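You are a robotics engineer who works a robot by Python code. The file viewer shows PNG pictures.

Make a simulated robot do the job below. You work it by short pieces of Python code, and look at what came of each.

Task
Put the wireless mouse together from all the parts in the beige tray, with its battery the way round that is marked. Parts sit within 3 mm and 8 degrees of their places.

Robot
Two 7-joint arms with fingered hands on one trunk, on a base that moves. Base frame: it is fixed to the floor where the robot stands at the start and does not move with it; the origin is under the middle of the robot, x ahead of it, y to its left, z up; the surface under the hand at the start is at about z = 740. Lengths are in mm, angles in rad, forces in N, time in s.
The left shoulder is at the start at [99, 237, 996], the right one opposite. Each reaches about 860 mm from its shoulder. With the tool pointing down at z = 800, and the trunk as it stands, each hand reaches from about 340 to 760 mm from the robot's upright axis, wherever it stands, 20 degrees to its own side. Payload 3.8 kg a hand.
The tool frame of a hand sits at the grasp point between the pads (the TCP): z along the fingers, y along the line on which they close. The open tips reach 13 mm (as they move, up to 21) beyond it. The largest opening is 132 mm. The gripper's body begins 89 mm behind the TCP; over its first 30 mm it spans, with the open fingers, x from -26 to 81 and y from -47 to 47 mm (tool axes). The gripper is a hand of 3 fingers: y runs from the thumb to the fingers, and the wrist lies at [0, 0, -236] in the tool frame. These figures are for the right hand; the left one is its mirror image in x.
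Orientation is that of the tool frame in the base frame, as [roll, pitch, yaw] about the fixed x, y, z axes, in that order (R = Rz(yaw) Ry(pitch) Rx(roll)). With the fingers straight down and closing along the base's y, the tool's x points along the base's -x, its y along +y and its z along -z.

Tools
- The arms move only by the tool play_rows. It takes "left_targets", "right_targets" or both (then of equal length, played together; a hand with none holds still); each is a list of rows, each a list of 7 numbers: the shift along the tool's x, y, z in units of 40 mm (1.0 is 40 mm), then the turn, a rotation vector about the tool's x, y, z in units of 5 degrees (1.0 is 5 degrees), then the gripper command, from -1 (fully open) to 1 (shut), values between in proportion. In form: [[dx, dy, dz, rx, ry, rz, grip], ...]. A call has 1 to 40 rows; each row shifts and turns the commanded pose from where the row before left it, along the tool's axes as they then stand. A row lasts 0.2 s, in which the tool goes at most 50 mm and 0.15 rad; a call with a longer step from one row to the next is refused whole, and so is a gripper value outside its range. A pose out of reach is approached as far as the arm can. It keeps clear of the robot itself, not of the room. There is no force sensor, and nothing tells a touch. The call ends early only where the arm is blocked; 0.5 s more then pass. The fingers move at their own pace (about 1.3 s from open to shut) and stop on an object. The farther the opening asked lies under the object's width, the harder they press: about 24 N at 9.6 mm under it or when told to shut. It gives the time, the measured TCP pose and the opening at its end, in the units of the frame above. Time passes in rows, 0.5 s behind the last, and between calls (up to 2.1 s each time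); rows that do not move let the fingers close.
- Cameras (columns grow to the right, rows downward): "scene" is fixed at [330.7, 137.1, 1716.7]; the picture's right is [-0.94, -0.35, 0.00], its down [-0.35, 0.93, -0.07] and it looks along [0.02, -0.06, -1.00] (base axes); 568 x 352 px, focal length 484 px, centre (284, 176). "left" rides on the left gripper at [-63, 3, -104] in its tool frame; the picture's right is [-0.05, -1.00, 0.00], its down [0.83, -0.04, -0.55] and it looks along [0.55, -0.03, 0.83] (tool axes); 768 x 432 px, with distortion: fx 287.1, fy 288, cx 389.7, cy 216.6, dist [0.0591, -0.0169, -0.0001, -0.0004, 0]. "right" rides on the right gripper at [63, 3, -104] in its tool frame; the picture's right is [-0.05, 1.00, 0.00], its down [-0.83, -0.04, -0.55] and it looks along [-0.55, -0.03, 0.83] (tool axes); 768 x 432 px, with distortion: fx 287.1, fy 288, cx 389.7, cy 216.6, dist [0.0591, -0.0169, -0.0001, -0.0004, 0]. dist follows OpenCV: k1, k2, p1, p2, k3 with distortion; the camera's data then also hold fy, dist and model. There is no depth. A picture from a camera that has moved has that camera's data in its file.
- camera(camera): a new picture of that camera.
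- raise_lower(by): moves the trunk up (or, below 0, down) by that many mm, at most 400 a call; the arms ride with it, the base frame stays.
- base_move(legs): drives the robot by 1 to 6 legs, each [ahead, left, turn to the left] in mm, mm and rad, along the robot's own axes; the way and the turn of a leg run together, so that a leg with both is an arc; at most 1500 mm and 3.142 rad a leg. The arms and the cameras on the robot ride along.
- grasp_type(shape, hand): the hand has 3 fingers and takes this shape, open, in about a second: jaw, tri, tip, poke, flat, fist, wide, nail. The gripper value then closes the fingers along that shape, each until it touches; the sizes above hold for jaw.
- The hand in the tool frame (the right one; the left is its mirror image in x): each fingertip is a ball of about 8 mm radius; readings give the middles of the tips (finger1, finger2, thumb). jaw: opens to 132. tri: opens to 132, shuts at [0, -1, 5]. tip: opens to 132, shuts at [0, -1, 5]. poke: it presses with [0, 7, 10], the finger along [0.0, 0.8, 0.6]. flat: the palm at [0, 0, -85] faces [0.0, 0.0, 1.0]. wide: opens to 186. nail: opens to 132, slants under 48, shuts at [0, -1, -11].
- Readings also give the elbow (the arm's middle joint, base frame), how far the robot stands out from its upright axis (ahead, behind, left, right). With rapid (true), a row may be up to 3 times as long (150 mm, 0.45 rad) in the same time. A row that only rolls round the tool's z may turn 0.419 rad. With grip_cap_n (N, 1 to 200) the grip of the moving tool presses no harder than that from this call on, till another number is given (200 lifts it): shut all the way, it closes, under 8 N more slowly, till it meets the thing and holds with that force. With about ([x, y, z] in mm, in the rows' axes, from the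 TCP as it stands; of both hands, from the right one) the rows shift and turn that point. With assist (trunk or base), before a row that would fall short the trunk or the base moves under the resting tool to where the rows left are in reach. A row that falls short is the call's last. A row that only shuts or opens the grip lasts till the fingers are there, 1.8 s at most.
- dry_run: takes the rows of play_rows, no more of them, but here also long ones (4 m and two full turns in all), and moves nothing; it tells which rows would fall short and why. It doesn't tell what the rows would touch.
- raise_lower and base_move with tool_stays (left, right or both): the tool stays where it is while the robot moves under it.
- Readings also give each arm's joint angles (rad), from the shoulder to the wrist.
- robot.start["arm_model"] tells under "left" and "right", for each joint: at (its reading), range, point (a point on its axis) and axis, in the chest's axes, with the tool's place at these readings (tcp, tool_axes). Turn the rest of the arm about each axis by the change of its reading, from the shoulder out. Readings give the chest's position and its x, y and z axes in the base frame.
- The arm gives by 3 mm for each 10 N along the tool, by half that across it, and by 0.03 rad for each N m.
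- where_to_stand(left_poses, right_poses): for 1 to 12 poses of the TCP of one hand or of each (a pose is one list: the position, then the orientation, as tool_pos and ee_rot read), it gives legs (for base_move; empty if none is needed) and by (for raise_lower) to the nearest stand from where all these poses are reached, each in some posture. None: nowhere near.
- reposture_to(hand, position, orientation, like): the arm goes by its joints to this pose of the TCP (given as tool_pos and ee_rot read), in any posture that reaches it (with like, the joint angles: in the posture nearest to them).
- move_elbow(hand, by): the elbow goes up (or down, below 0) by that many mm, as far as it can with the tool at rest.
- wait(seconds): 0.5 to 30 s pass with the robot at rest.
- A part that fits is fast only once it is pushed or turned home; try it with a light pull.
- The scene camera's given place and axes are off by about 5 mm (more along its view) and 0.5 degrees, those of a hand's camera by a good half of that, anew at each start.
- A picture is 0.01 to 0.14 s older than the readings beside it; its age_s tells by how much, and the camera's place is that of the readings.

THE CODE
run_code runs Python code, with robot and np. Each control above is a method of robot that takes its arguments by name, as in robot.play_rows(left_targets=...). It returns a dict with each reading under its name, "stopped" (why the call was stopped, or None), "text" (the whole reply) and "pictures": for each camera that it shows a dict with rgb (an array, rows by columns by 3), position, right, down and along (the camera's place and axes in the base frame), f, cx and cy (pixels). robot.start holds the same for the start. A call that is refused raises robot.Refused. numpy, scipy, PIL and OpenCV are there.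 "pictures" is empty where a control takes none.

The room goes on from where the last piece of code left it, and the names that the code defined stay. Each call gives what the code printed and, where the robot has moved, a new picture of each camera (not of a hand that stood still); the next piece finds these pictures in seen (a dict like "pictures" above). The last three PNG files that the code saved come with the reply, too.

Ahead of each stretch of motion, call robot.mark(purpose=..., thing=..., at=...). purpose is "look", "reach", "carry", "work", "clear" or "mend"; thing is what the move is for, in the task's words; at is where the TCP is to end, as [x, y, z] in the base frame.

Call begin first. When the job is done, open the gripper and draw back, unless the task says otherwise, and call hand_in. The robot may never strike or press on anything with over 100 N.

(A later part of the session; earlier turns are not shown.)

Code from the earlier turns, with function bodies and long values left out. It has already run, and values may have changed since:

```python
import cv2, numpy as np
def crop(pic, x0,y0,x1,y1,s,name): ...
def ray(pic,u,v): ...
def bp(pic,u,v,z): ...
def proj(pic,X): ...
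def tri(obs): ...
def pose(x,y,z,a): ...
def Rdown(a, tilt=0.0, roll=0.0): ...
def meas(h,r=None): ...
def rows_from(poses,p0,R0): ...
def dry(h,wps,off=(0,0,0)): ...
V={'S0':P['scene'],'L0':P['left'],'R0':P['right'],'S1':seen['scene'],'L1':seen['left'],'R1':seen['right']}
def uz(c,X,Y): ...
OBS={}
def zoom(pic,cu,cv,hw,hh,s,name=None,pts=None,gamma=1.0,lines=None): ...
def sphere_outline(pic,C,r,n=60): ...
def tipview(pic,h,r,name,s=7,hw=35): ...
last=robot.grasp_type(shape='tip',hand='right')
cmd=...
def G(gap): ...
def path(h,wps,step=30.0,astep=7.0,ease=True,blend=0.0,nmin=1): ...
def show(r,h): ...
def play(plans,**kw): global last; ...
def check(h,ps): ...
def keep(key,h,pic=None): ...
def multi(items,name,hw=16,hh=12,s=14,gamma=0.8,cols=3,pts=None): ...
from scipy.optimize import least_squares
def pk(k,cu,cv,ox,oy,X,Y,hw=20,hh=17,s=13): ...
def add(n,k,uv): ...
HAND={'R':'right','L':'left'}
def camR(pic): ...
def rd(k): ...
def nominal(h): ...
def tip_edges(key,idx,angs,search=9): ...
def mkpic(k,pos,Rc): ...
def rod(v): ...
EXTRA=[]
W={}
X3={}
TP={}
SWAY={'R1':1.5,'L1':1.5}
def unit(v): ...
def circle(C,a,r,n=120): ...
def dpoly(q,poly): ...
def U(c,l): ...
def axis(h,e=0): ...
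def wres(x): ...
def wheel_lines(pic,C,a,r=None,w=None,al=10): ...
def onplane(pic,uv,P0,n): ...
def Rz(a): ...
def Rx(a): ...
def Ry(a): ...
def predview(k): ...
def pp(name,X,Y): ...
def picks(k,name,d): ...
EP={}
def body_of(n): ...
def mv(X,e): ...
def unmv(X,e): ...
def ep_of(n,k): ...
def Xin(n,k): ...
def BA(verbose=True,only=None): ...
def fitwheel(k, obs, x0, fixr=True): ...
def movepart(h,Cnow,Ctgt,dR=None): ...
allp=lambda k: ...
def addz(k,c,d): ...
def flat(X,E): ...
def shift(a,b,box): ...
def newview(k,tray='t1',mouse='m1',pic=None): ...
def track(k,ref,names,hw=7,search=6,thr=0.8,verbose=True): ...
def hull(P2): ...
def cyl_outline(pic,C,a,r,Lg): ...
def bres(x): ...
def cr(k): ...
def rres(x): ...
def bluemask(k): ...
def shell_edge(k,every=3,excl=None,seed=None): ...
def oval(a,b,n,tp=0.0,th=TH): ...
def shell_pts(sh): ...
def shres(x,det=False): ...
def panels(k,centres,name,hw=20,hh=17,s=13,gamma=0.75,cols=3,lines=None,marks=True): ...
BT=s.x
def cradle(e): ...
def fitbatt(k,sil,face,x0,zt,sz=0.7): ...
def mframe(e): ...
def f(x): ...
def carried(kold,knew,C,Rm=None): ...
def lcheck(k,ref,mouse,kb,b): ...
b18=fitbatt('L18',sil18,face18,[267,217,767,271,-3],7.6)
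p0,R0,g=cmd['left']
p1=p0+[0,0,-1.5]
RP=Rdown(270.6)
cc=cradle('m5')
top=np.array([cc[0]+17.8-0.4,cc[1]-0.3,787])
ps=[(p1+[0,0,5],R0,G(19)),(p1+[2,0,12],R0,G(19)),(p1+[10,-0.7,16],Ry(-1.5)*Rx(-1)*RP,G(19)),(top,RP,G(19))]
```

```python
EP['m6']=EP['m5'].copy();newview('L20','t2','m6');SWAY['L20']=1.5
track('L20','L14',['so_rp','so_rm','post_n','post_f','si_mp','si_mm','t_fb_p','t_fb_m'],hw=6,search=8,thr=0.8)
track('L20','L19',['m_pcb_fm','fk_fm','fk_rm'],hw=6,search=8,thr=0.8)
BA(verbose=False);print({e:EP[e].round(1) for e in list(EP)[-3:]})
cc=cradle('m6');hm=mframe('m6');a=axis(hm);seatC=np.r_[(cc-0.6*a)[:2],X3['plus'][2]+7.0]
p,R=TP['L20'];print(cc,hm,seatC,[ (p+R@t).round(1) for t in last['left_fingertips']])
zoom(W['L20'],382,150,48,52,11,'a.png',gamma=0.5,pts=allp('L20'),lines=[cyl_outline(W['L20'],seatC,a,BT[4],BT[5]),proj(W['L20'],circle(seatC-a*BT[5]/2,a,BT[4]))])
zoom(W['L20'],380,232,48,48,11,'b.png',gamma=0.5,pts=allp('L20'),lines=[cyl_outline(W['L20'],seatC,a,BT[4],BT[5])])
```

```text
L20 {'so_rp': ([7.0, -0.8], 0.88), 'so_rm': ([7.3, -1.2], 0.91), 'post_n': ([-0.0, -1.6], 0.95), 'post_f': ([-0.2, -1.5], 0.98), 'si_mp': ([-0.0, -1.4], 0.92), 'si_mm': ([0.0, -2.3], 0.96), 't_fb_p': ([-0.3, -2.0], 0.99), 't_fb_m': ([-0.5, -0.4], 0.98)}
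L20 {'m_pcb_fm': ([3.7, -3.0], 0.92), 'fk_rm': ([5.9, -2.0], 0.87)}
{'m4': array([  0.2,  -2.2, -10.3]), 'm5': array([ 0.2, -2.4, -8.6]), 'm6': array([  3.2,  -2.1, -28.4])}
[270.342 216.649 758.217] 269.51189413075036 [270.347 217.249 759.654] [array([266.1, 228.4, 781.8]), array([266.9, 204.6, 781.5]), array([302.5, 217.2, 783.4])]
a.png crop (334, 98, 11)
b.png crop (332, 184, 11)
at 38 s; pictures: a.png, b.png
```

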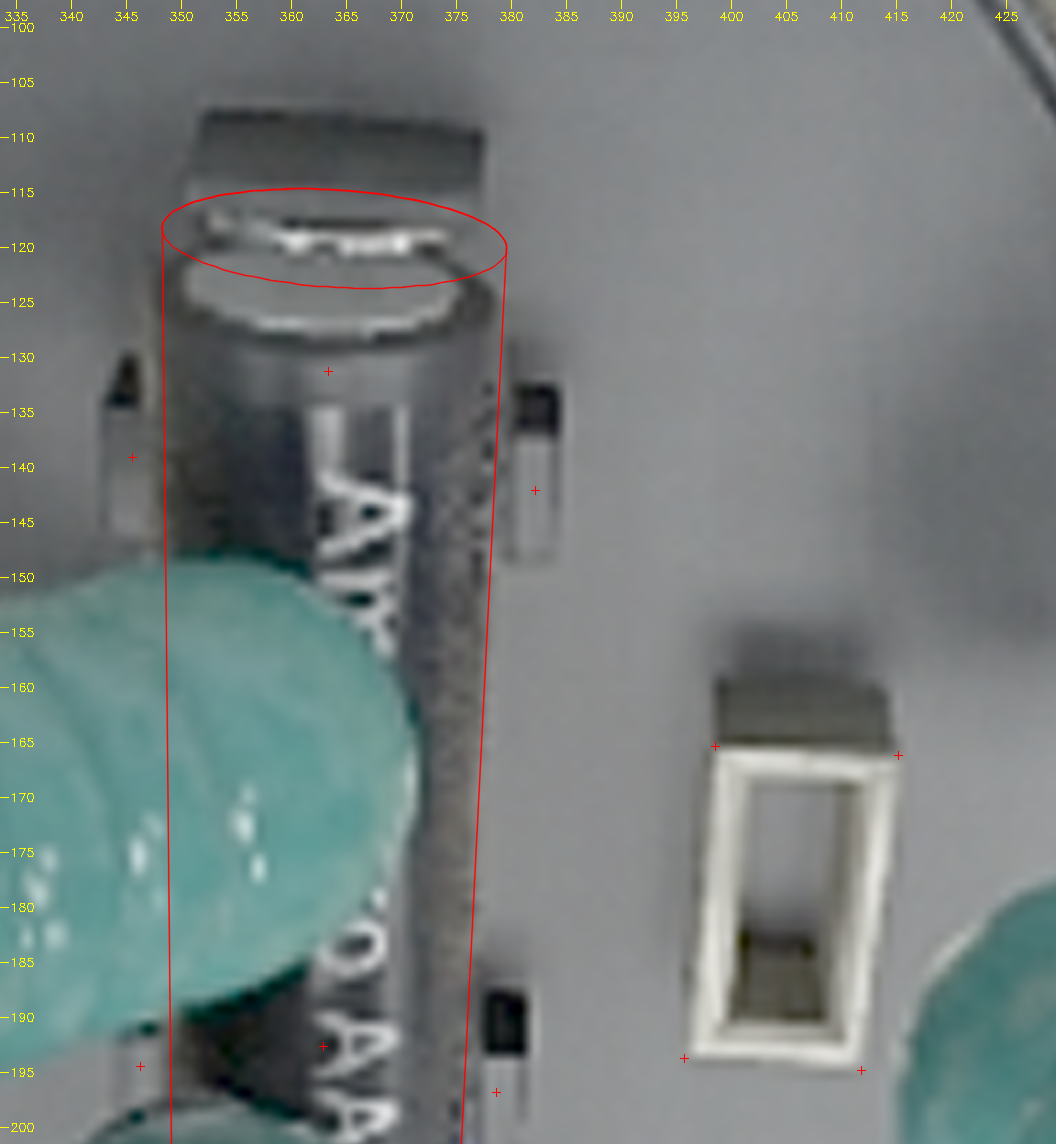

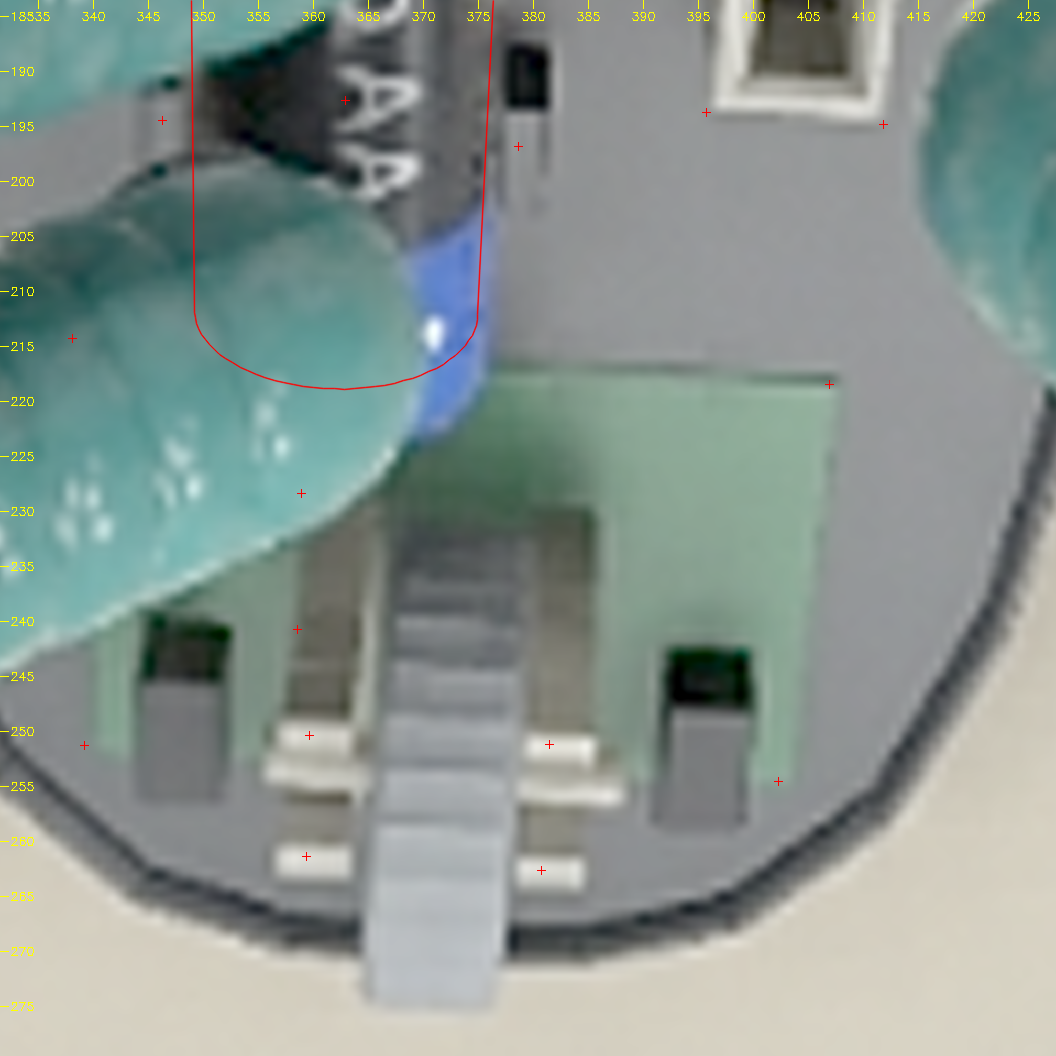

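```python
ca=(334,98,11);cb=(332,184,11)
addz('L20',ca,dict(so_rm=(718,747),so_rp=(899,756),so_fm=(690,1057),so_fp=(860,1068),m_p4=(533,498),m_p3=(125,472)))
addz('L20',cb,dict(pcb_rp=(838,380),pcb_fp=(792,787),m_pcb_fm=(94,756),fk_rm=(315,736),fk_fm=(314,862),fk_rp=(558,748),fk_fp=(549,873),m_p2=(528,162)))
BA(only=['mouse'])
def fitbatt_free(k,sil,face,x0,pri=None):
    def f(x):
        a=axis(x[3],x[4]);r=[dpoly(sil,cyl_outline(W[k],x[:3],a,BT[4],BT[5]))]
        if face is not None: r.append(dpoly(face,proj(W[k],circle(x[:3]-a*BT[5]/2,a,BT[4]))))
        if pri is not None: r.append(pri(x))
        return np.concatenate(r)
    s=least_squares(f,x0,loss='soft_l1',f_scale=0.4)
    print(k,'batt',s.x.round(2),'res',np.std(s.fun).round(2),'sd',(np.sqrt(np.diag(np.linalg.inv(s.jac.T@s.jac)))*0.3).round(2));return s.x
cc=cradle('m6');hm=mframe('m6');print(cc,hm)
sil20=np.vstack([U(ca,[(158,275),(495,295),(493,450),(485,700),(478,950),(157,450),(165,1060)]),U(cb,[(494,230),(488,350),(465,410),(425,438)])])
face20=U(ca,[(190,322),(260,347),(340,354),(420,346),(475,322)])
b20=fitbatt_free('L20',sil20,face20,[270,216,762,269.5,0])
b20=fitbatt_free('L20',sil20,face20,b20,lambda x:[(x[1]-cc[1]-0.1)/0.4*0.3])
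a=axis(*b20[3:5])
zoom(W['L20'],365,165,32,65,9,'a.png',gamma=0.5,lines=[cyl_outline(W['L20'],b20[:3],a,BT[4],BT[5]),proj(W['L20'],circle(b20[:3]-a*BT[5]/2,a,BT[4]))])
```

```text
cost 317.6 n 765 it 3
right [-0.6  1.2 -1.7  2.4 -0.3  1.2] [0.4 0.3 0.5 1.9 1.7 1.2]
left [ 1.7  1.1 -0.2 -0.8 -2.4 -0.6] [0.4 0.4 0.5 1.7 1.4 1.2]
scene [ 0.6  0.4  6.1 -3.9 -3.   0.1] rtip 7.85
L16[-0.9 -0.6 -0.6  0.2  0.4 -0.4]; L17[ 0.2  0.   0.3  0.6 -0.6 -0.8]; L18[ 0.4  0.8  0.9  0.1 -0.8 -0.3]; L19[-0.2 -0.4  0.2 -0.7  1.2 -0.2]; L20[-0.1 -0.4  0.8 -1.6 -0.  -0. ]
{'m1': array([0.3, 1. , 8. ]), 'm2': array([ 0.3, -2.3, -8. ]), 'm3': array([ 0.2, -2.1, -9.7]), 'm4': array([  0.2,  -2.2, -10.8]), 'm5': array([ 0.2, -2.4, -9.1]), 'm6': array([  3.5,  -2.3, -18.5]), 't1': array([-0.1,  1.2,  3.6]), 't2': array([0.1, 1.6, 5.6])}
  big L0 si_pp [0.4 0.9]
  big L20 t_fb_m [ 0.4 -1. ]
  big L14 rc_mm [-1.1  0.1]
pcb_rp [293.  188.  752.9] [0.4 0.4 0.6]
pcb_fp [293.5 160.3 752.9] [0.4 0.4 0.6]
pcb_rm [253.2 187.2 752.9] [0.4 0.4 0.5]
plus [266.8 202.5 752.6] [0.4 0.4 0.6]
minus [265.7 236.  752.7] [0.4 0.4 0.6]
so_rp [292.1 223.9 760.4] [0.4 0.3 0.5]
so_fp [292.6 207.9 760.4] [0.4 0.4 0.5]
so_fm [284.3 207.8 760.4] [0.4 0.4 0.5]
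so_rm [284.  223.6 760.4] [0.4 0.3 0.5]
fk_rp [279.3 177.9 771.5] [0.4 0.4 0.6]
fk_fp [279.5 169.6 771.6] [0.4 0.4 0.6]
fk_rm [267.5 177.4 771.5] [0.4 0.4 0.5]
fk_fm [267.6 169.4 771.6] [0.4 0.4 0.5]
m_pcb_fm [253.7 159.4 752.9] [0.4 0.4 0.5]
m_fb_f [265.5 168.9 752.9] [0.5 0.4 0.6]
m_fb_r [265.4 178.3 752.9] [0.4 0.4 0.6]
m_p1 [258.4 203.4 757.8] [0.5 0.4 0.7]
m_p2 [275.6 203.6 758.4] [0.4 0.4 0.6]
m_p3 [257.9 233.4 758.7] [0.5 0.4 0.6]
m_p4 [275.1 233.6 758.6] [0.4 0.4 0.6]
[270.45  216.245 758.362] 270.16974168505396
L20 batt [270.66 215.72 762.56 270.46  -0.31] res 0.28 sd [0.06 0.3  0.66 0.2  0.61]
L20 batt [270.67 215.92 762.98 270.42  -0.64] res 0.28 sd [0.06 0.29 0.63 0.2  0.59]
a.png crop (333, 100, 9)
at 38 s; pictures: a.png
```

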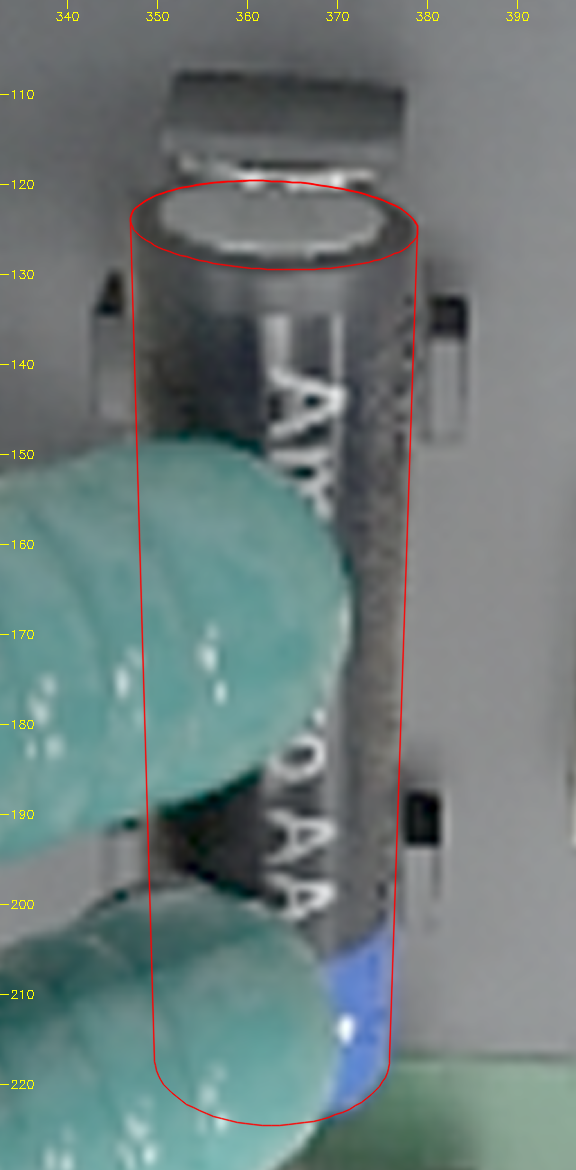

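```python
p0,R0,g=cmd['left']
px=p0+[4.3,-0.6,0]
robot.mark(purpose='work',thing='battery',at=[round(px[0],1),round(px[1],1),779])
ps=[(np.r_[px[:2],z],R0,g) for z in (786,782,778.5,775.5,773)]
r=play({'left':ps})
```

```text
left t 38.8 stopped None pos [290.2 216.3 774.1] cmd [288.75 215.31 773.  ] d [1.4 1.  1.1] rot err(deg, base) [ 0.17 -0.15  0.13]
  gap 17.3 tips [[-12.1, 18.0, 6.3], [13.1, 18.2, 6.3], [-0.3, -17.7, 3.5]] q [1.815, 1.07, -1.094, 2.313, -1.576, 1.656, 1.658]
at 39 s; pictures: scene, left
```

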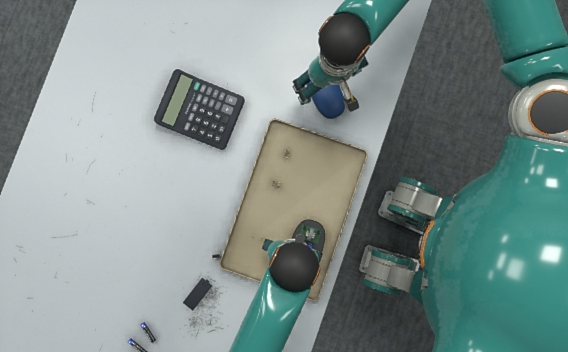

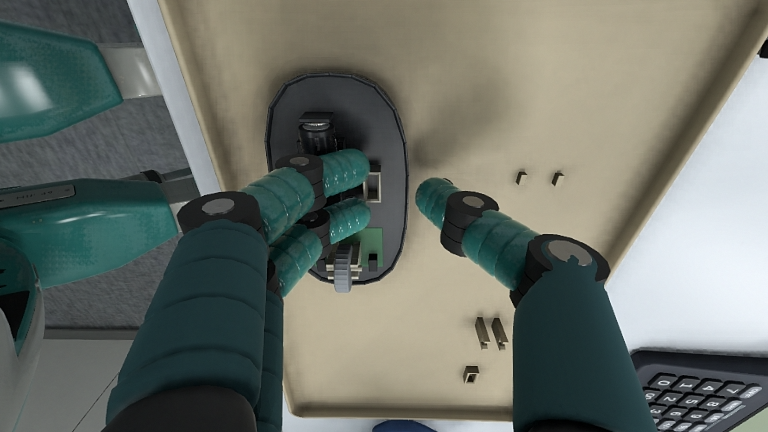

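```python
def lmouse(k,ref,e,prev,names=['so_rp','so_rm','so_fm','so_fp','m_p4','m_p2','m_p3','pcb_rp','pcb_fp','m_pcb_fm','fk_fm','fk_rm','fk_rp','fk_fp','post_n','post_f','si_mp','si_mm','t_fb_p'],tray='t2'):
    EP[e]=EP[prev].copy();newview(k,tray,e);SWAY[k]=1.3
    track(k,ref,names,hw=6,search=8,thr=0.85)
    BA(verbose=False);print(e,EP[e].round(1),'err',(TP[k][0]-cmd[HAND[k[0]]][0]).round(1))
lmouse('L21','L20','m7','m6')
cc=cradle('m7');hm=mframe('m7');a=axis(hm);seatC=np.r_[(cc+0.3*a)[:2],X3['plus'][2]+7.0]
p,R=TP['L21'];print(cc,hm,[ (p+R@t).round(1) for t in last['left_fingertips']])
zoom(W['L21'],365,175,40,68,9,'a.png',gamma=0.5,lines=[cyl_outline(W['L21'],seatC,a,BT[4],BT[5]),proj(W['L21'],circle(seatC-a*BT[5]/2,a,BT[4]))])
```

```text
L21 {'fk_rm': ([6.0, -0.8], 0.89), 'post_n': ([2.2, 0.3], 0.99), 'post_f': ([2.4, 0.1], 0.99), 'si_mp': ([1.3, 0.4], 0.95), 'si_mm': ([1.3, -0.2], 0.98), 't_fb_p': ([1.1, -0.0], 0.99)}
m7 [ 4.9 -1.3  5.1] err [0.6 1.  0.9]
[271.631 217.159 758.354] 271.52311908096186 [array([271.2, 228.2, 767.6]), array([271.4, 203. , 767.5]), array([307.1, 216.8, 770.4])]
a.png crop (325, 107, 9)
at 39 s; pictures: a.png
```

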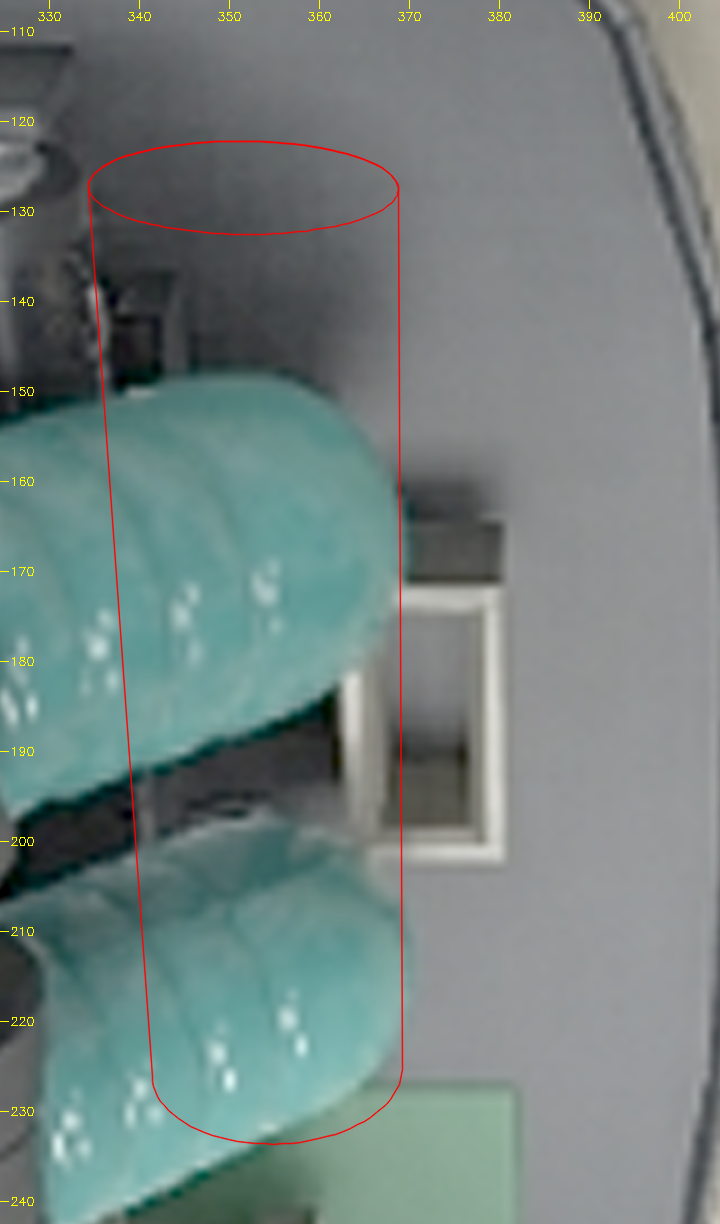

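```python
OBS['fk_rm'].pop('L21',None)
EP['m7']=EP['m6']+[-14,1,0]
zoom(W['L21'],340,140,78,72,9,'a.png',gamma=0.5)
zoom(W['L21'],355,245,62,52,10,'b.png',gamma=0.5)
print(last['text'])
```

```text
a.png crop (262, 68, 9)
b.png crop (293, 193, 10)
t: 38.8
left_tool_pos: [290.2, 216.3, 774.1]
left_ee_rot: [-3.139, 0.003, -1.558]
left_finger_gap: 17.3
left_shape: jaw
left_fingertips: [[-12.1, 18.0, 6.3], [13.1, 18.2, 6.3], [-0.3, -17.7, 3.5]]
left_joint angles: [1.815, 1.07, -1.094, 2.313, -1.576, 1.656, 1.658]
left_elbow: [278.9, 512.0, 988.5]
right_tool_pos: [338.5, -110.6, 816.9]
right_ee_rot: [-3.141, 0.003, 2.366]
right_finger_gap: 84.6
right_shape: tip
right_fingertips: [[12.1, 50.5, 4.2], [-11.9, 49.5, 6.3], [0.0, -52.0, 3.8]]
right_joint angles: [1.831, 1.422, -1.047, 2.213, 1.716, -1.616, 0.445]
right_elbow: [217.7, -381.7, 1036.8]
left joints allow a turn about the tool's z of: [4.538, -1.222]
trunk travel left (down, up): [-300.0, 182.0]
robot x, y, heading: [-91.1, 101.6, -0.001]
stands out: [495.0, 289.0, 474.0, 549.0]
chest position: [-36.3, 103.7, 1003.1]
chest axes: [[0.8443, 0.0015, -0.5359], [-0.0018, 1.0, 0.0], [0.5359, 0.0009, 0.8443]]
at 39 s; pictures: a.png, b.png
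```

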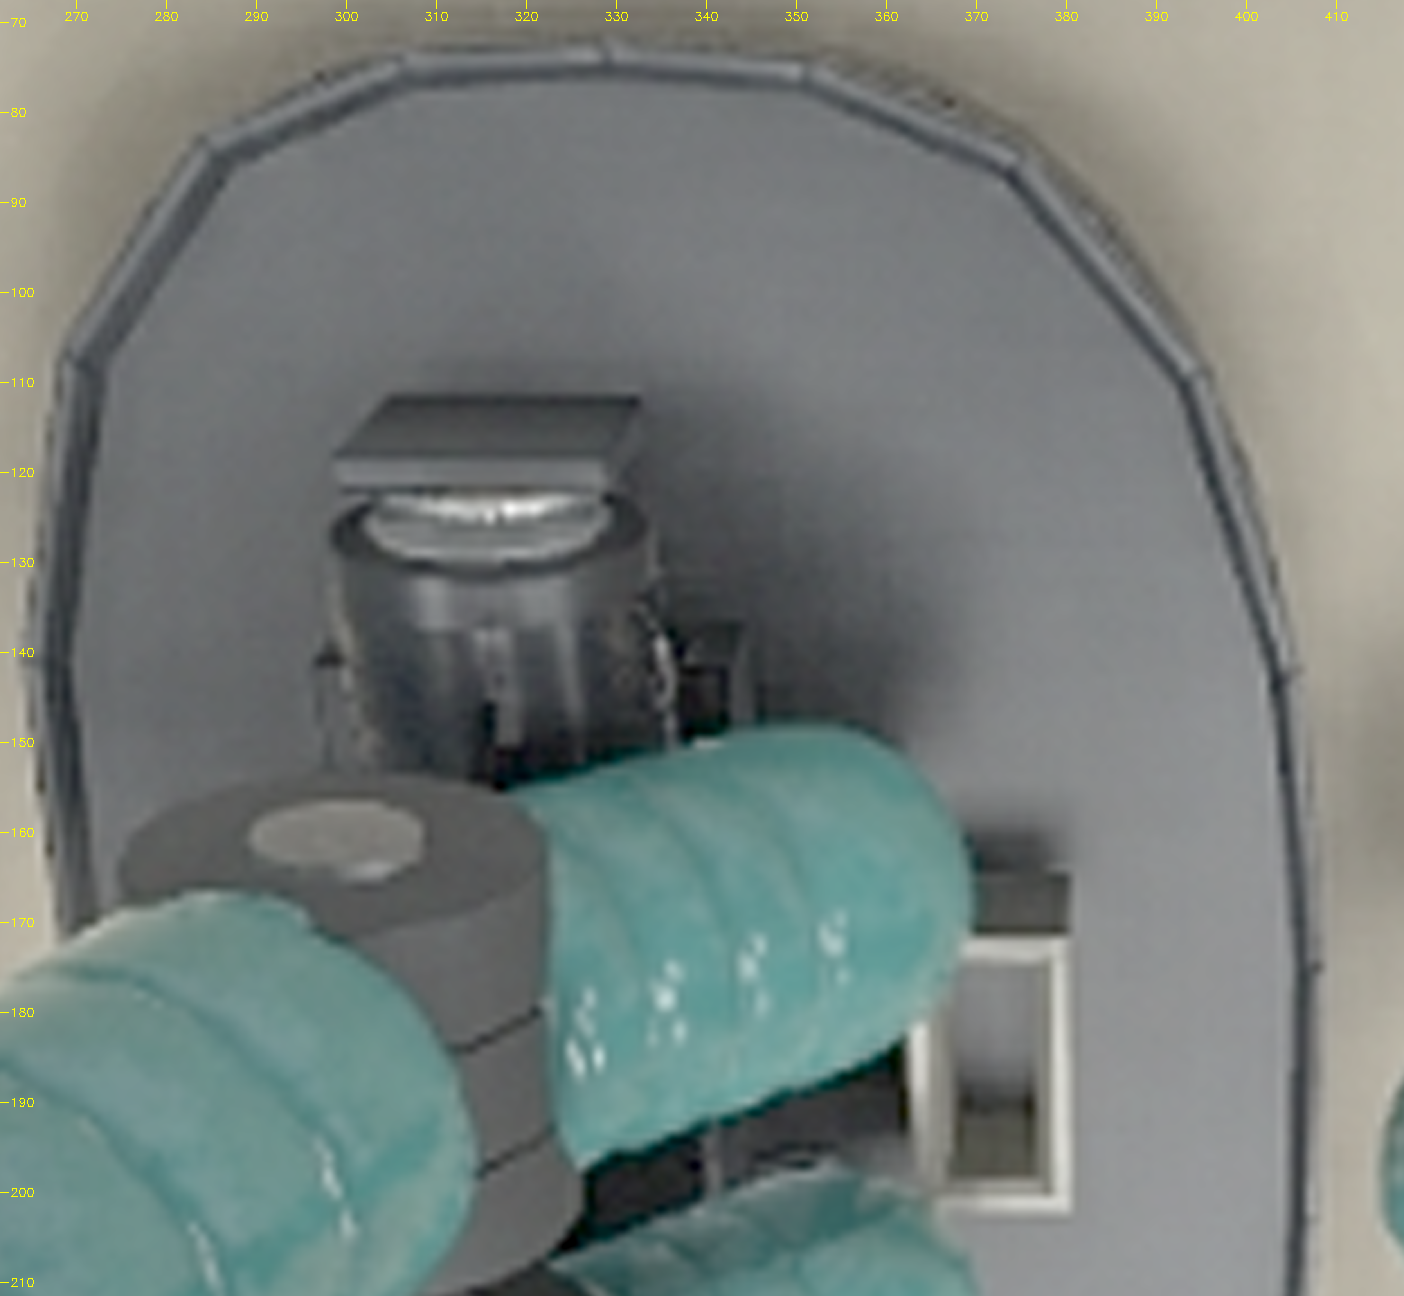

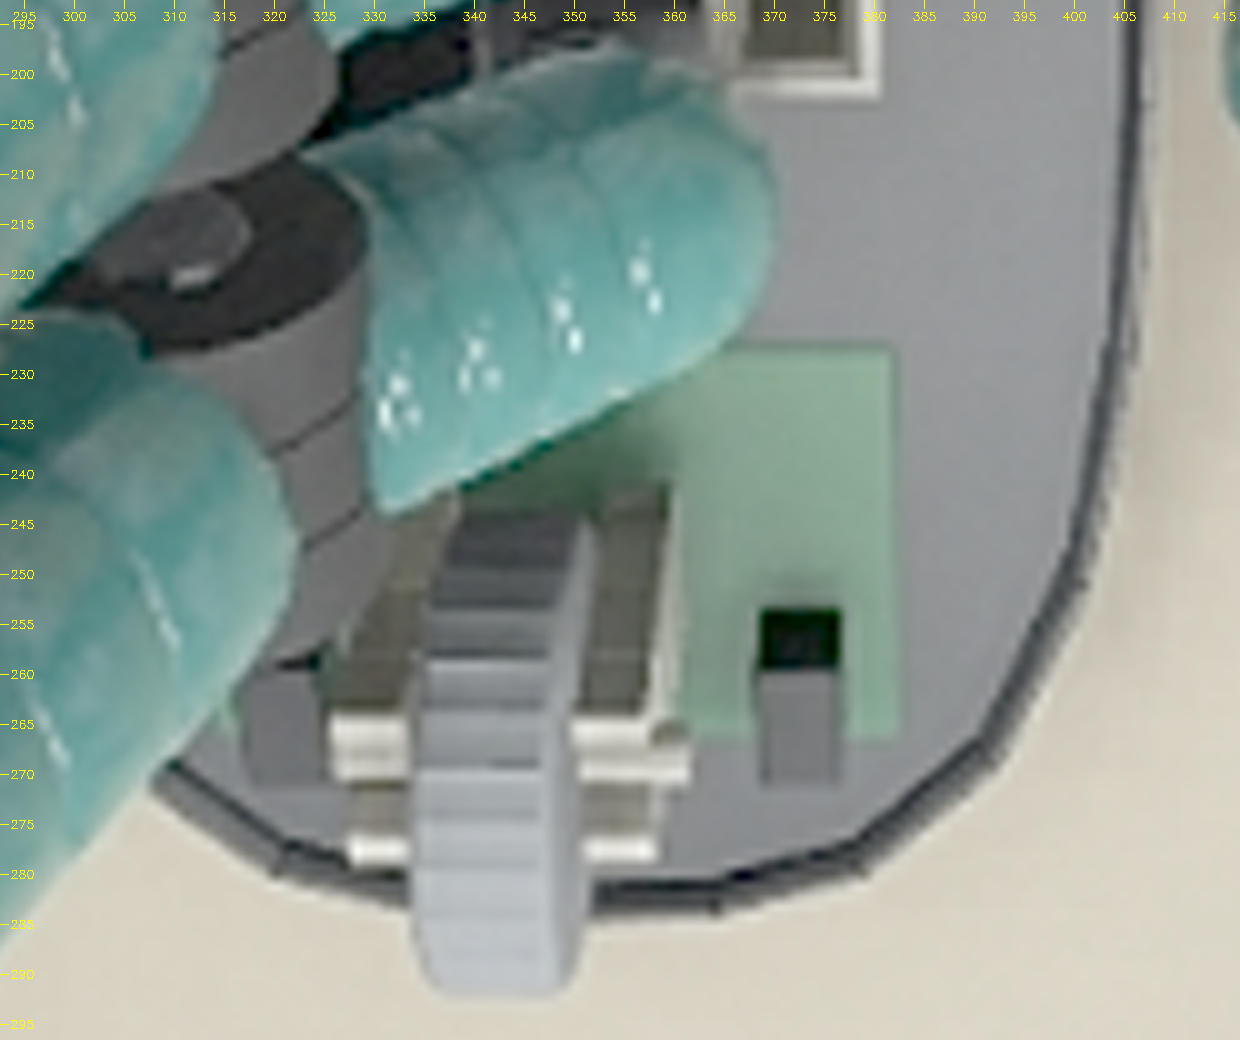

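```python
ca=(262,68,9);cb=(293,193,10)
addz('L21',ca,dict(so_rp=(1071,938),so_fp=(1073,1212)))
addz('L21',cb,dict(pcb_rp=(893,345),pcb_fp=(900,742),fk_rp=(610,729),fk_fp=(619,851),fk_rm=(367,728),fk_fm=(385,851)))
addz('L21',ca,dict(m_wt_m=(334,459),m_wt_p=(606,459),m_wb_m=(386,396),m_wb_p=(642,397)))
addz('L14',(333,77,11),dict(m_wt_m=(458,450),m_wt_p=(735,455),m_wb_m=(438,380),m_wb_p=(700,386)))
addz('L19',(373,116,24),dict(m_wt_m=(262,362),m_wt_p=(962,378),m_wb_m=(240,135),m_wb_p=(912,160)))
addz('L20',(334,98,11),dict(m_wb_m=(201,109),m_wb_p=(485,130)))
addz('R9',(417,50,10),dict(m_wt_m=(1122,313)))
addz('L7',(525,20,9),dict(m_wb_m=(60,665),m_wb_p=(97,543)))
for n,X in dict(m_wt_m=(260.3,247,762.4),m_wt_p=(272,247,762.4),m_wb_m=(260.3,247,752.4),m_wb_p=(272,247,752.4)).items(): X3[n]=np.array(X,float)
EXTRA.append(lambda X,E:[(X['m_wt_m'][2]-X['m_wt_p'][2])/0.1,(X['m_wb_m'][2]-X['plus'][2]+0.2)/0.2,(X['m_wb_p'][2]-X['plus'][2]+0.2)/0.2,*((X['m_wt_m']-X['m_wb_m'])[:2]/0.15),*((X['m_wt_p']-X['m_wb_p'])[:2]/0.15)])
import re,inspect
BA()
cc=cradle('m7');hm=mframe('m7');print(cc,hm,{n:X3[n].round(1) for n in X3 if n.startswith('m_w')})
a=axis(hm)
fp=U(ca,[(330,535),(345,556),(400,574),(480,580),(560,570),(620,551),(648,520),(630,497),(345,512)])
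for dy in (0,):
    def f(x): return dpoly(fp,proj(W['L21'],circle(x,a,BT[4])))
    s=least_squares(f,np.r_[(cc-24.3*a)[:2],760]);print('minus face free',s.x,s.fun.round(1))
for off in (23.6,24.1,24.6,25.1):
    def f(x): return dpoly(fp,proj(W['L21'],circle(np.r_[x[0],(cc-off*a)[1],x[1]],a,BT[4])))
    s=least_squares(f,[256,760]);print(off,s.x,np.std(s.fun).round(2))
print('L20 minus face offset',(b20[:3]-axis(*b20[3:5])*BT[5]/2-cradle('m6')))
p,R=TP['L21'];print([ (p+R@t).round(1) for t in last['left_fingertips']])
```

```text
cost 350.1 n 826 it 6
right [-0.6  1.2 -1.8  2.4 -0.3  1.2] [0.4 0.3 0.5 1.9 1.6 1.2]
left [ 1.6  1.1 -0.1 -1.2 -2.2 -0.5] [0.4 0.4 0.5 1.6 1.3 1.2]
scene [ 0.6  0.4  6.2 -3.9 -3.  -0. ] rtip 7.85
L17[ 0.3  0.1  0.3  0.7 -0.6 -0.7]; L18[ 0.5  0.8  0.9  0.2 -0.8 -0.3]; L19[-0.1 -0.4  0.3 -0.7  1.5 -0.2]; L20[-0.  -0.3  0.9 -1.5 -0.  -0. ]; L21[-0.7 -0.1 -0.5 -1.2 -0.2 -0.4]
{'m1': array([0.3, 1. , 7.9]), 'm2': array([ 0.4, -2.3, -8.1]), 'm3': array([ 0.3, -2.1, -9.1]), 'm4': array([  0.3,  -2.2, -10.2]), 'm5': array([ 0.2, -2.4, -6.4]), 'm6': array([  3.6,  -2.3, -18.9]), 'm7': array([-7.7, -1.8, 37.9]), 't1': array([-0.1,  1.2,  3.6]), 't2': array([0.2, 1.6, 5.7])}
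  big L0 si_pp [0.4 0.9]
  big L20 t_fb_m [ 0.3 -1.1]
  big L14 rc_mm [-1.1  0.1]
[258.509 216.507 758.449] 273.39695211809754 {'m_wt_m': array([260.4, 246.5, 763.3]), 'm_wt_p': array([272. , 246.9, 763.3]), 'm_wb_m': array([260.3, 246.6, 752.6]), 'm_wb_p': array([272. , 246.9, 752.6])}
minus face free [257.289 241.306 761.552] [ 0.2  0.2 -0.1 -0.4 -0.2  0.   0.3 -0.4 -0.4]
23.6 [256.371 757.707] 0.23
24.1 [256.737 759.253] 0.22
24.6 [257.11 760.8 ] 0.23
25.1 [257.48  762.348] 0.27
L20 minus face offset [-0.022 24.111  4.804]
[array([271.4, 228. , 767.3]), array([271.5, 202.8, 767.2]), array([307.2, 216.7, 770.1])]
at 39 s; pictures: none, as the robot has not moved
```

```python
rc=np.array([X3[n] for n in ['rc_mm','rc_mp','rc_pp','rc_pm']]);RCc=rc.mean(0)
e=unit((rc[2]+rc[3]-rc[0]-rc[1])*[1,1,0]);hR=np.degrees(np.arctan2(e[1],e[0]));print(RCc,hR,np.linalg.norm(rc[2]-rc[1]),np.linalg.norm(rc[1]-rc[0]))
aR=hR+180-37
RR=Rdown(aR);pinchL=np.array([6,-0.5,4.5])
gR=np.r_[(RCc+2*e)[:2],755.3]-RR.apply(pinchL)
p0,R0,g=cmd['left']
robot.mark(purpose='reach',thing='USB receiver',at=gR.round(1).tolist())
ps=[(p0+[0.5,0,6],R0,g),(p0+[2,0,19],R0,g)]
save=list(cmd['left']);cmd['left']=[ps[-1][0],R0,g]
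ps+=path('left',[(p0+[25,10,36],Rdown(252),None),(gR+[-15,-6,42],Rdown(aR+10),G(13)),(gR+[0,0,24],RR,G(12))],step=30,astep=8)
cmd['left']=save
print(len(ps),gR,check('left',ps+[(gR,RR,g)]))
r=play({'left':ps})
```

```text
[426.873 278.551 757.671] 26.238832316634774 13.047872768538078 5.414973701649775
16 [434.655 278.806 759.8  ] every row is in reach
left fingertips at the last pose, as now bent (base frame): [[451.0, 294.0, 753.0], [428.0, 299.0, 753.0], [433.0, 261.0, 755.0]]
left t 42.5 stopped None pos [435.  279.6 782.3] cmd [434.65 278.81 783.8 ] d [ 0.3  0.8 -1.5] rot err(deg, base) [ 0.01 -0.12 -0.39]
  gap 12.7 tips [[-11.8, 14.2, 4.7], [11.6, 13.9, 4.8], [0.6, -15.3, 4.2]] q [1.789, 1.121, -1.037, 1.815, -1.604, 1.674, -0.672]
at 42 s; pictures: scene, left
```

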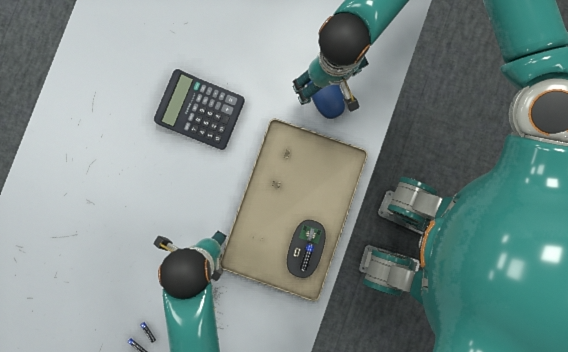

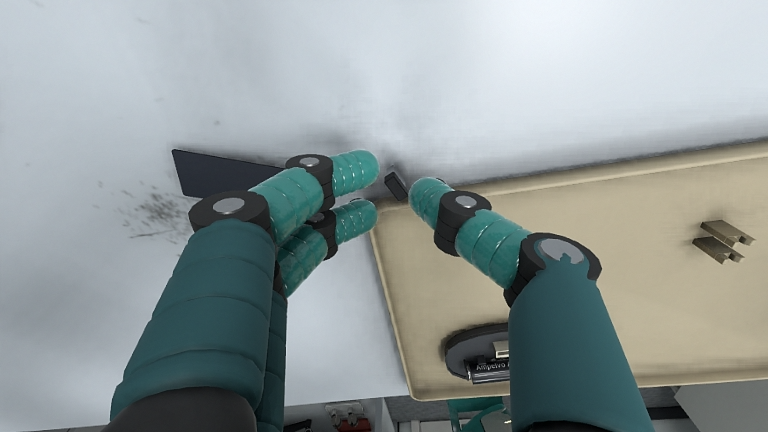

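```python
newview('L22','t2','m7');V['S22']=seen['scene'];W['S22']=W['S1']|{'rgb':V['S22']['rgb']}
cc=cradle('m7');hm=mframe('m7');a=axis(hm);seatC=np.r_[(cc+0.4*a)[:2],759.6]
zoom(W['L22'],393,192,40,40,13,'a.png',gamma=0.6,pts=allp('L22'))
zoom(W['L22'],478,355,38,35,14,'b.png',gamma=0.5,pts=allp('L22'),lines=[cyl_outline(W['L22'],seatC,a,BT[4],BT[5])])
panels('L22',['t_fb_p'],'c.png',hw=45,hh=35,s=10,cols=1,gamma=0.6)
```

```text
a.png crop (353, 152, 13)
b.png crop (440, 320, 14)
at 42 s; pictures: a.png, b.png, c.png
```

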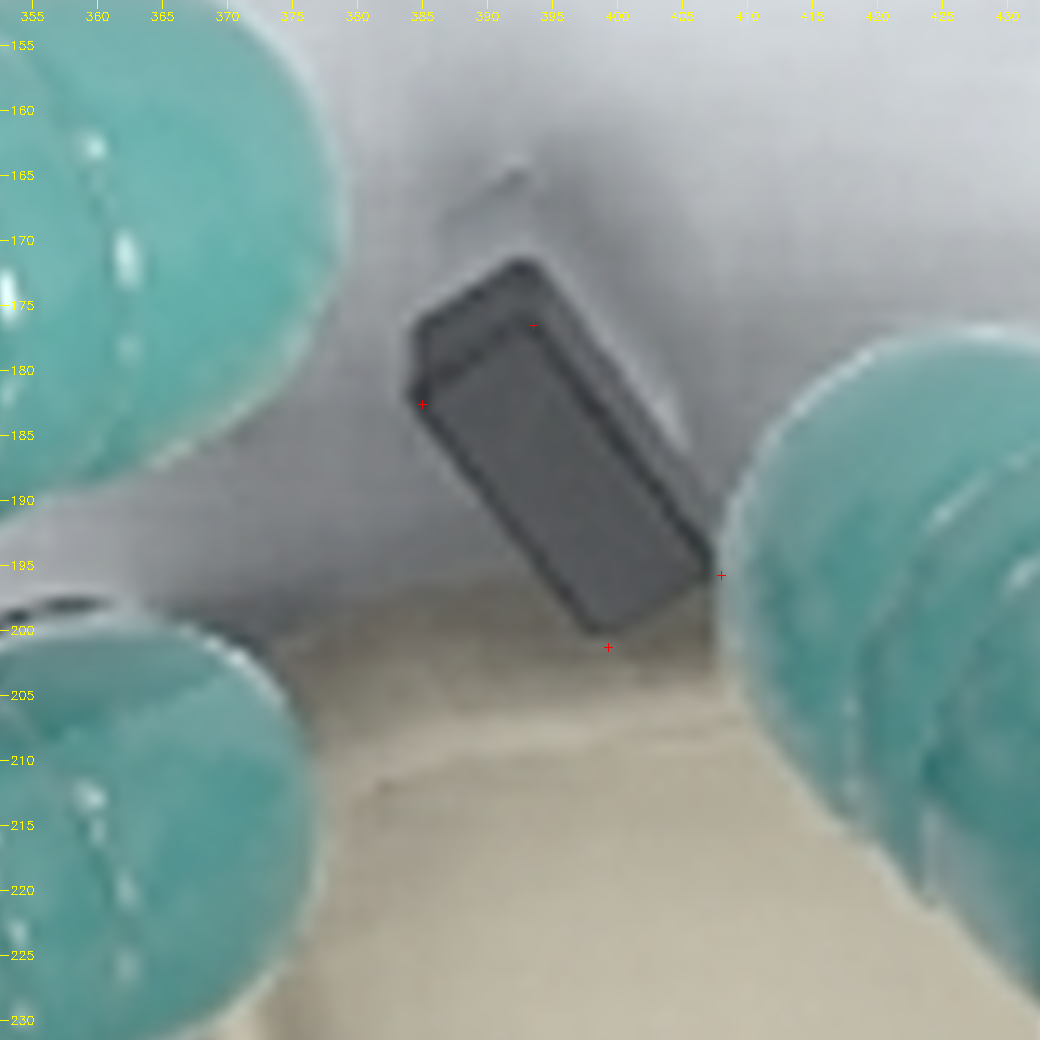

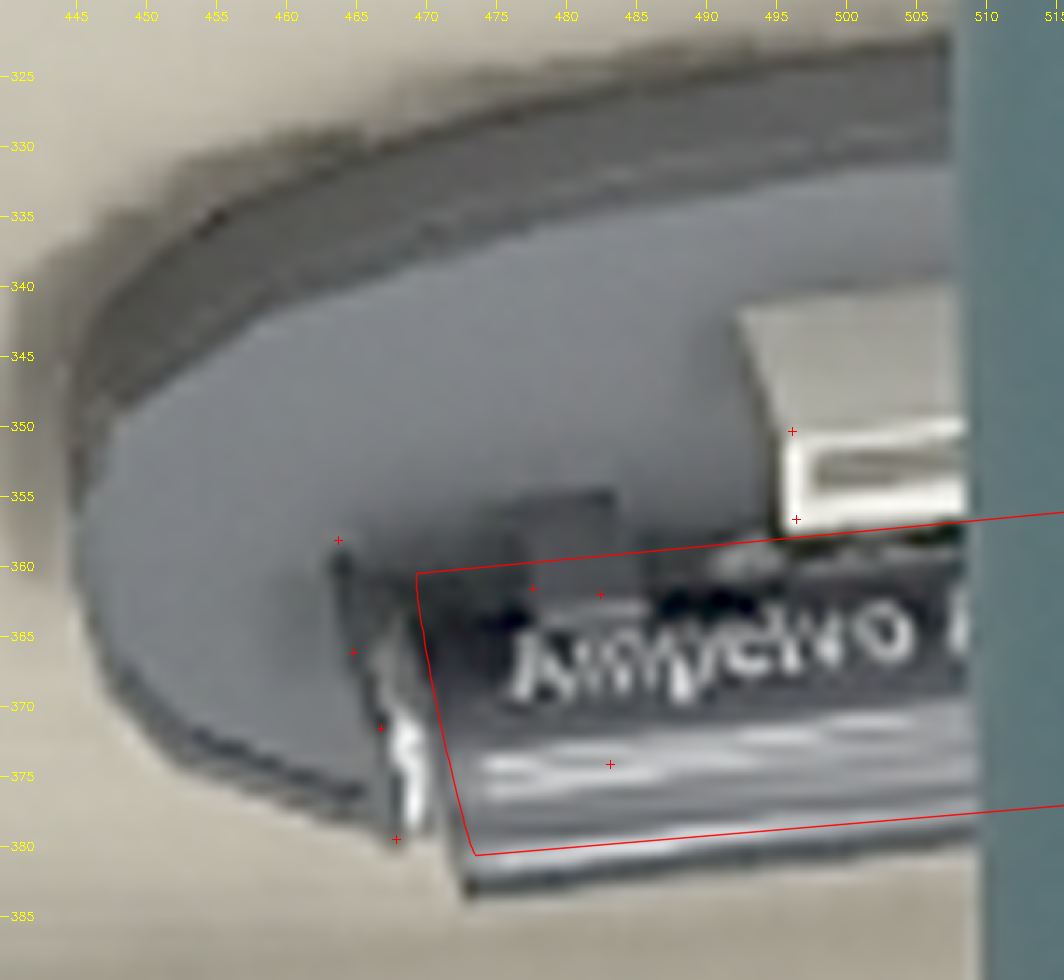

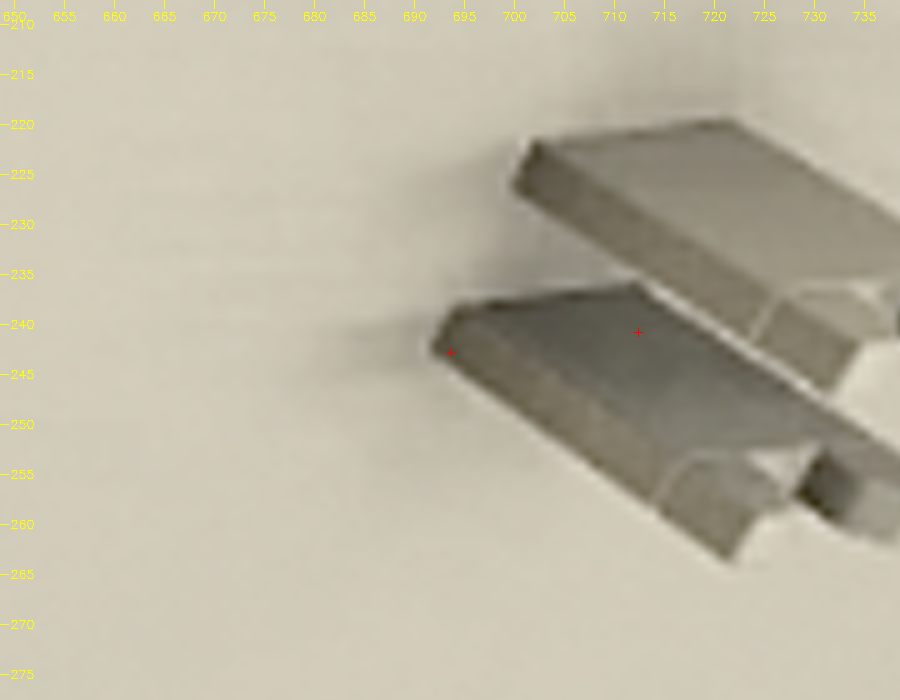

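```python
addz('L22',(353,152,13),dict(rc_pp=(407,396),rc_pm=(527,316),rc_mm=(718,568),rc_mp=(598,640)))
addz('L22',(440,320,14),dict(so_rp=(783,437),so_rm=(786,532),m_wb_p=(330,552),m_wt_m=(396,850),m_p4=(590,615)))
picks('L22','c.png',dict(t_fb_p=(431,349)))
BA()
rc=np.array([X3[n] for n in ['rc_mm','rc_mp','rc_pp','rc_pm']]);RCc=rc.mean(0)
e=unit((rc[2]+rc[3]-rc[0]-rc[1])*[1,1,0]);hR=np.degrees(np.arctan2(e[1],e[0]));print(RCc,hR,np.linalg.norm(rc[2]-rc[1]),np.linalg.norm(rc[1]-rc[0]))
c22=(353,152,13)
print('head bottom',onplane(W['L22'],uz(c22,522,254),X3['rc_pm'],e),'plug foot',bp(W['L22'],*uz(c22,518,168),739.8))
print('rim',[bp(W['L22'],*uz(c22,*q),755).round(1) for q in [(700,690),(550,700),(420,718),(330,755),(255,830)]])
p,R=TP['L22'];print('tool',p,'err',p-cmd['left'][0],'head in tool',R.T@(RCc-[0,0,3]-p))
cc=cradle('m7');hm=mframe('m7');a=axis(hm)
for q in [(470,899),(700,882),(970,852)]:
    o,d=ray(W['L22'],*uz((440,320,14),*q));n=unit(np.cross(d,a));n*=np.sign(n[2])
    print('battery axis z',cc[2]+(((o-cc)@n)-BT[4])/n[2])
```

```text
cost 368.3 n 852 it 2
right [-0.8  1.3 -1.6  2.7 -0.6  1.9] [0.4 0.3 0.5 1.9 1.5 1.2]
left [ 1.8  1.  -0.1  0.8 -2.2 -0.4] [0.3 0.3 0.5 1.2 1.3 1.2]
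scene [ 0.6  0.6  5.7 -3.8 -3.2  1.1] rtip 7.85
L18[ 0.4  0.9  0.9  0.2 -0.8 -0.3]; L19[-0.1 -0.3  0.3 -0.7  1.5 -0.2]; L20[-0.  -0.3  0.8 -1.6 -0.   0.1]; L21[-0.8 -0.1 -0.5 -1.1 -0.2 -0.1]; L22[ 0.1 -0.1  0.3 -0.6 -1.2  0.7]
{'m1': array([-0. ,  0.8,  7.7]), 'm2': array([-0. , -2.2, -8.2]), 'm3': array([-0.1, -2. , -9. ]), 'm4': array([ -0.1,  -2.1, -10. ]), 'm5': array([-0.2, -2.3, -6.3]), 'm6': array([  3.2,  -2.2, -18.7]), 'm7': array([-8.1, -1.7, 38.9]), 't1': array([-0.1,  1.2,  3.8]), 't2': array([-0. ,  1.7,  6.2])}
  big L0 si_pp [0.3 0.8]
  big L20 t_fb_m [ 0.4 -1.2]
  big L14 rc_mm [-1.1  0.2]
[427.214 278.602 757.478] 26.33494066849602 13.094981260551103 5.470611700293905
head bottom [434.356 279.234 751.602] plug foot [432.912 279.527 739.8  ]
rim [array([415.6, 274.4, 755. ]), array([416. , 280.6, 755. ]), array([415.9, 286.1, 755. ]), array([414.7, 290.1, 755. ]), array([411.4, 293.8, 755. ])]
tool [435.106 279.475 782.588] err [ 0.452  0.669 -1.212] head in tool [ 7.668 -2.384 28.085]
battery axis z 761.4207453991926
battery axis z 761.5956795733326
battery axis z 761.2523248030819
at 42 s; pictures: none, as the robot has not moved
```

```python
aR=hR+180-37;RR=Rdown(aR)
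gR=np.r_[(RCc+1.2*e)[:2],754.7]-RR.apply([6,-0.6,4.5])
q=gR-np.array([0.5,0.6,-0.6])
ps=path('left',[(q+[0,0,12],RR,G(11)),(q,RR,G(11))],step=8)
r=play({'left':ps})
```

```text
left t 43.7 stopped None pos [435.3 278.1 758.6] cmd [433.8  278.01 759.8 ] d [ 1.5  0.1 -1.2] rot err(deg, base) [ 0.01 -0.12 -0.37]
  gap 11.0 tips [[-11.8, 14.2, 4.7], [11.8, 13.6, 5.4], [-0.2, -14.5, 4.2]] q [1.751, 1.108, -1.054, 1.815, -1.644, 1.637, -0.67]
at 44 s; pictures: scene, left
```

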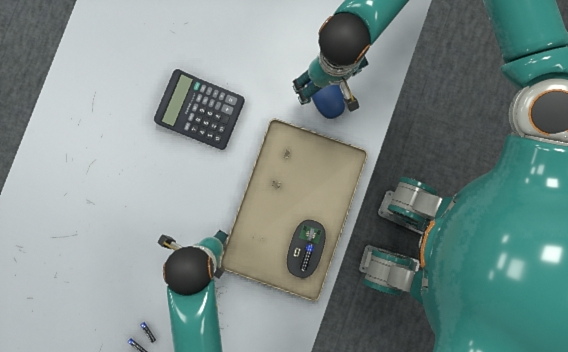

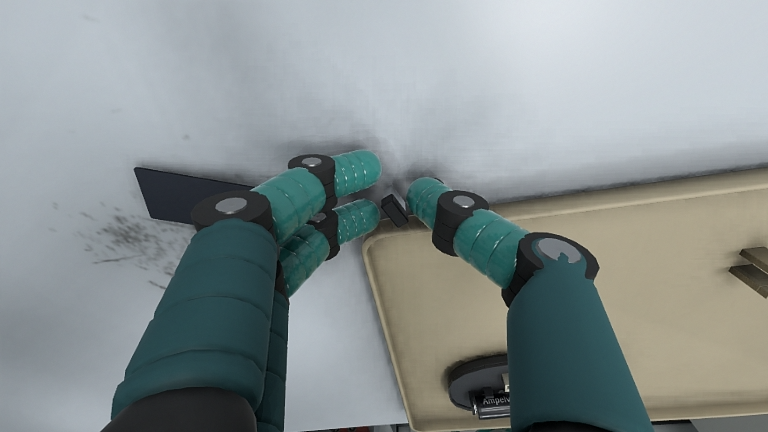

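```python
newview('L23','t2','m7')
track('L23','L22',['rc_pp','rc_pm','rc_mp','rc_mm','t_fb_p','so_rp','m_wb_p'],hw=5,search=6,thr=0.8)
BA(verbose=False)
p,R=TP['L23'];rc=np.array([X3[n] for n in ['rc_mm','rc_mp','rc_pp','rc_pm']]);RCc=rc.mean(0)
n_=np.cross([0,0,1],e)
print('err',p-cmd['left'][0],'head in tool',R.T@(RCc-[0,0,3]-p))
for t in last['left_fingertips']:
    d=p+R@t-(RCc-[0,0,3]);print(round(d@e,1),round(d@n_,1),round(d[2],1))
zoom(W['L23'],393,205,50,45,11,'a.png',gamma=0.6,pts=allp('L23'))
```

```text
L23 {'rc_pp': ([0.3, -1.6], 0.92), 'rc_pm': ([1.2, -2.9], 0.96), 'rc_mp': ([0.9, -1.0], 0.98), 't_fb_p': ([0.3, -1.1], 0.99), 'so_rp': ([0.2, -1.0], 0.91), 'm_wb_p': ([0.0, -0.5], 0.99)}
err [ 1.053  0.481 -0.887] head in tool [ 7.423 -1.378  4.489]
24.7 0.7 -0.2
5.6 14.6 -0.9
-1.9 -15.1 0.3
a.png crop (343, 160, 11)
at 44 s; pictures: a.png
```

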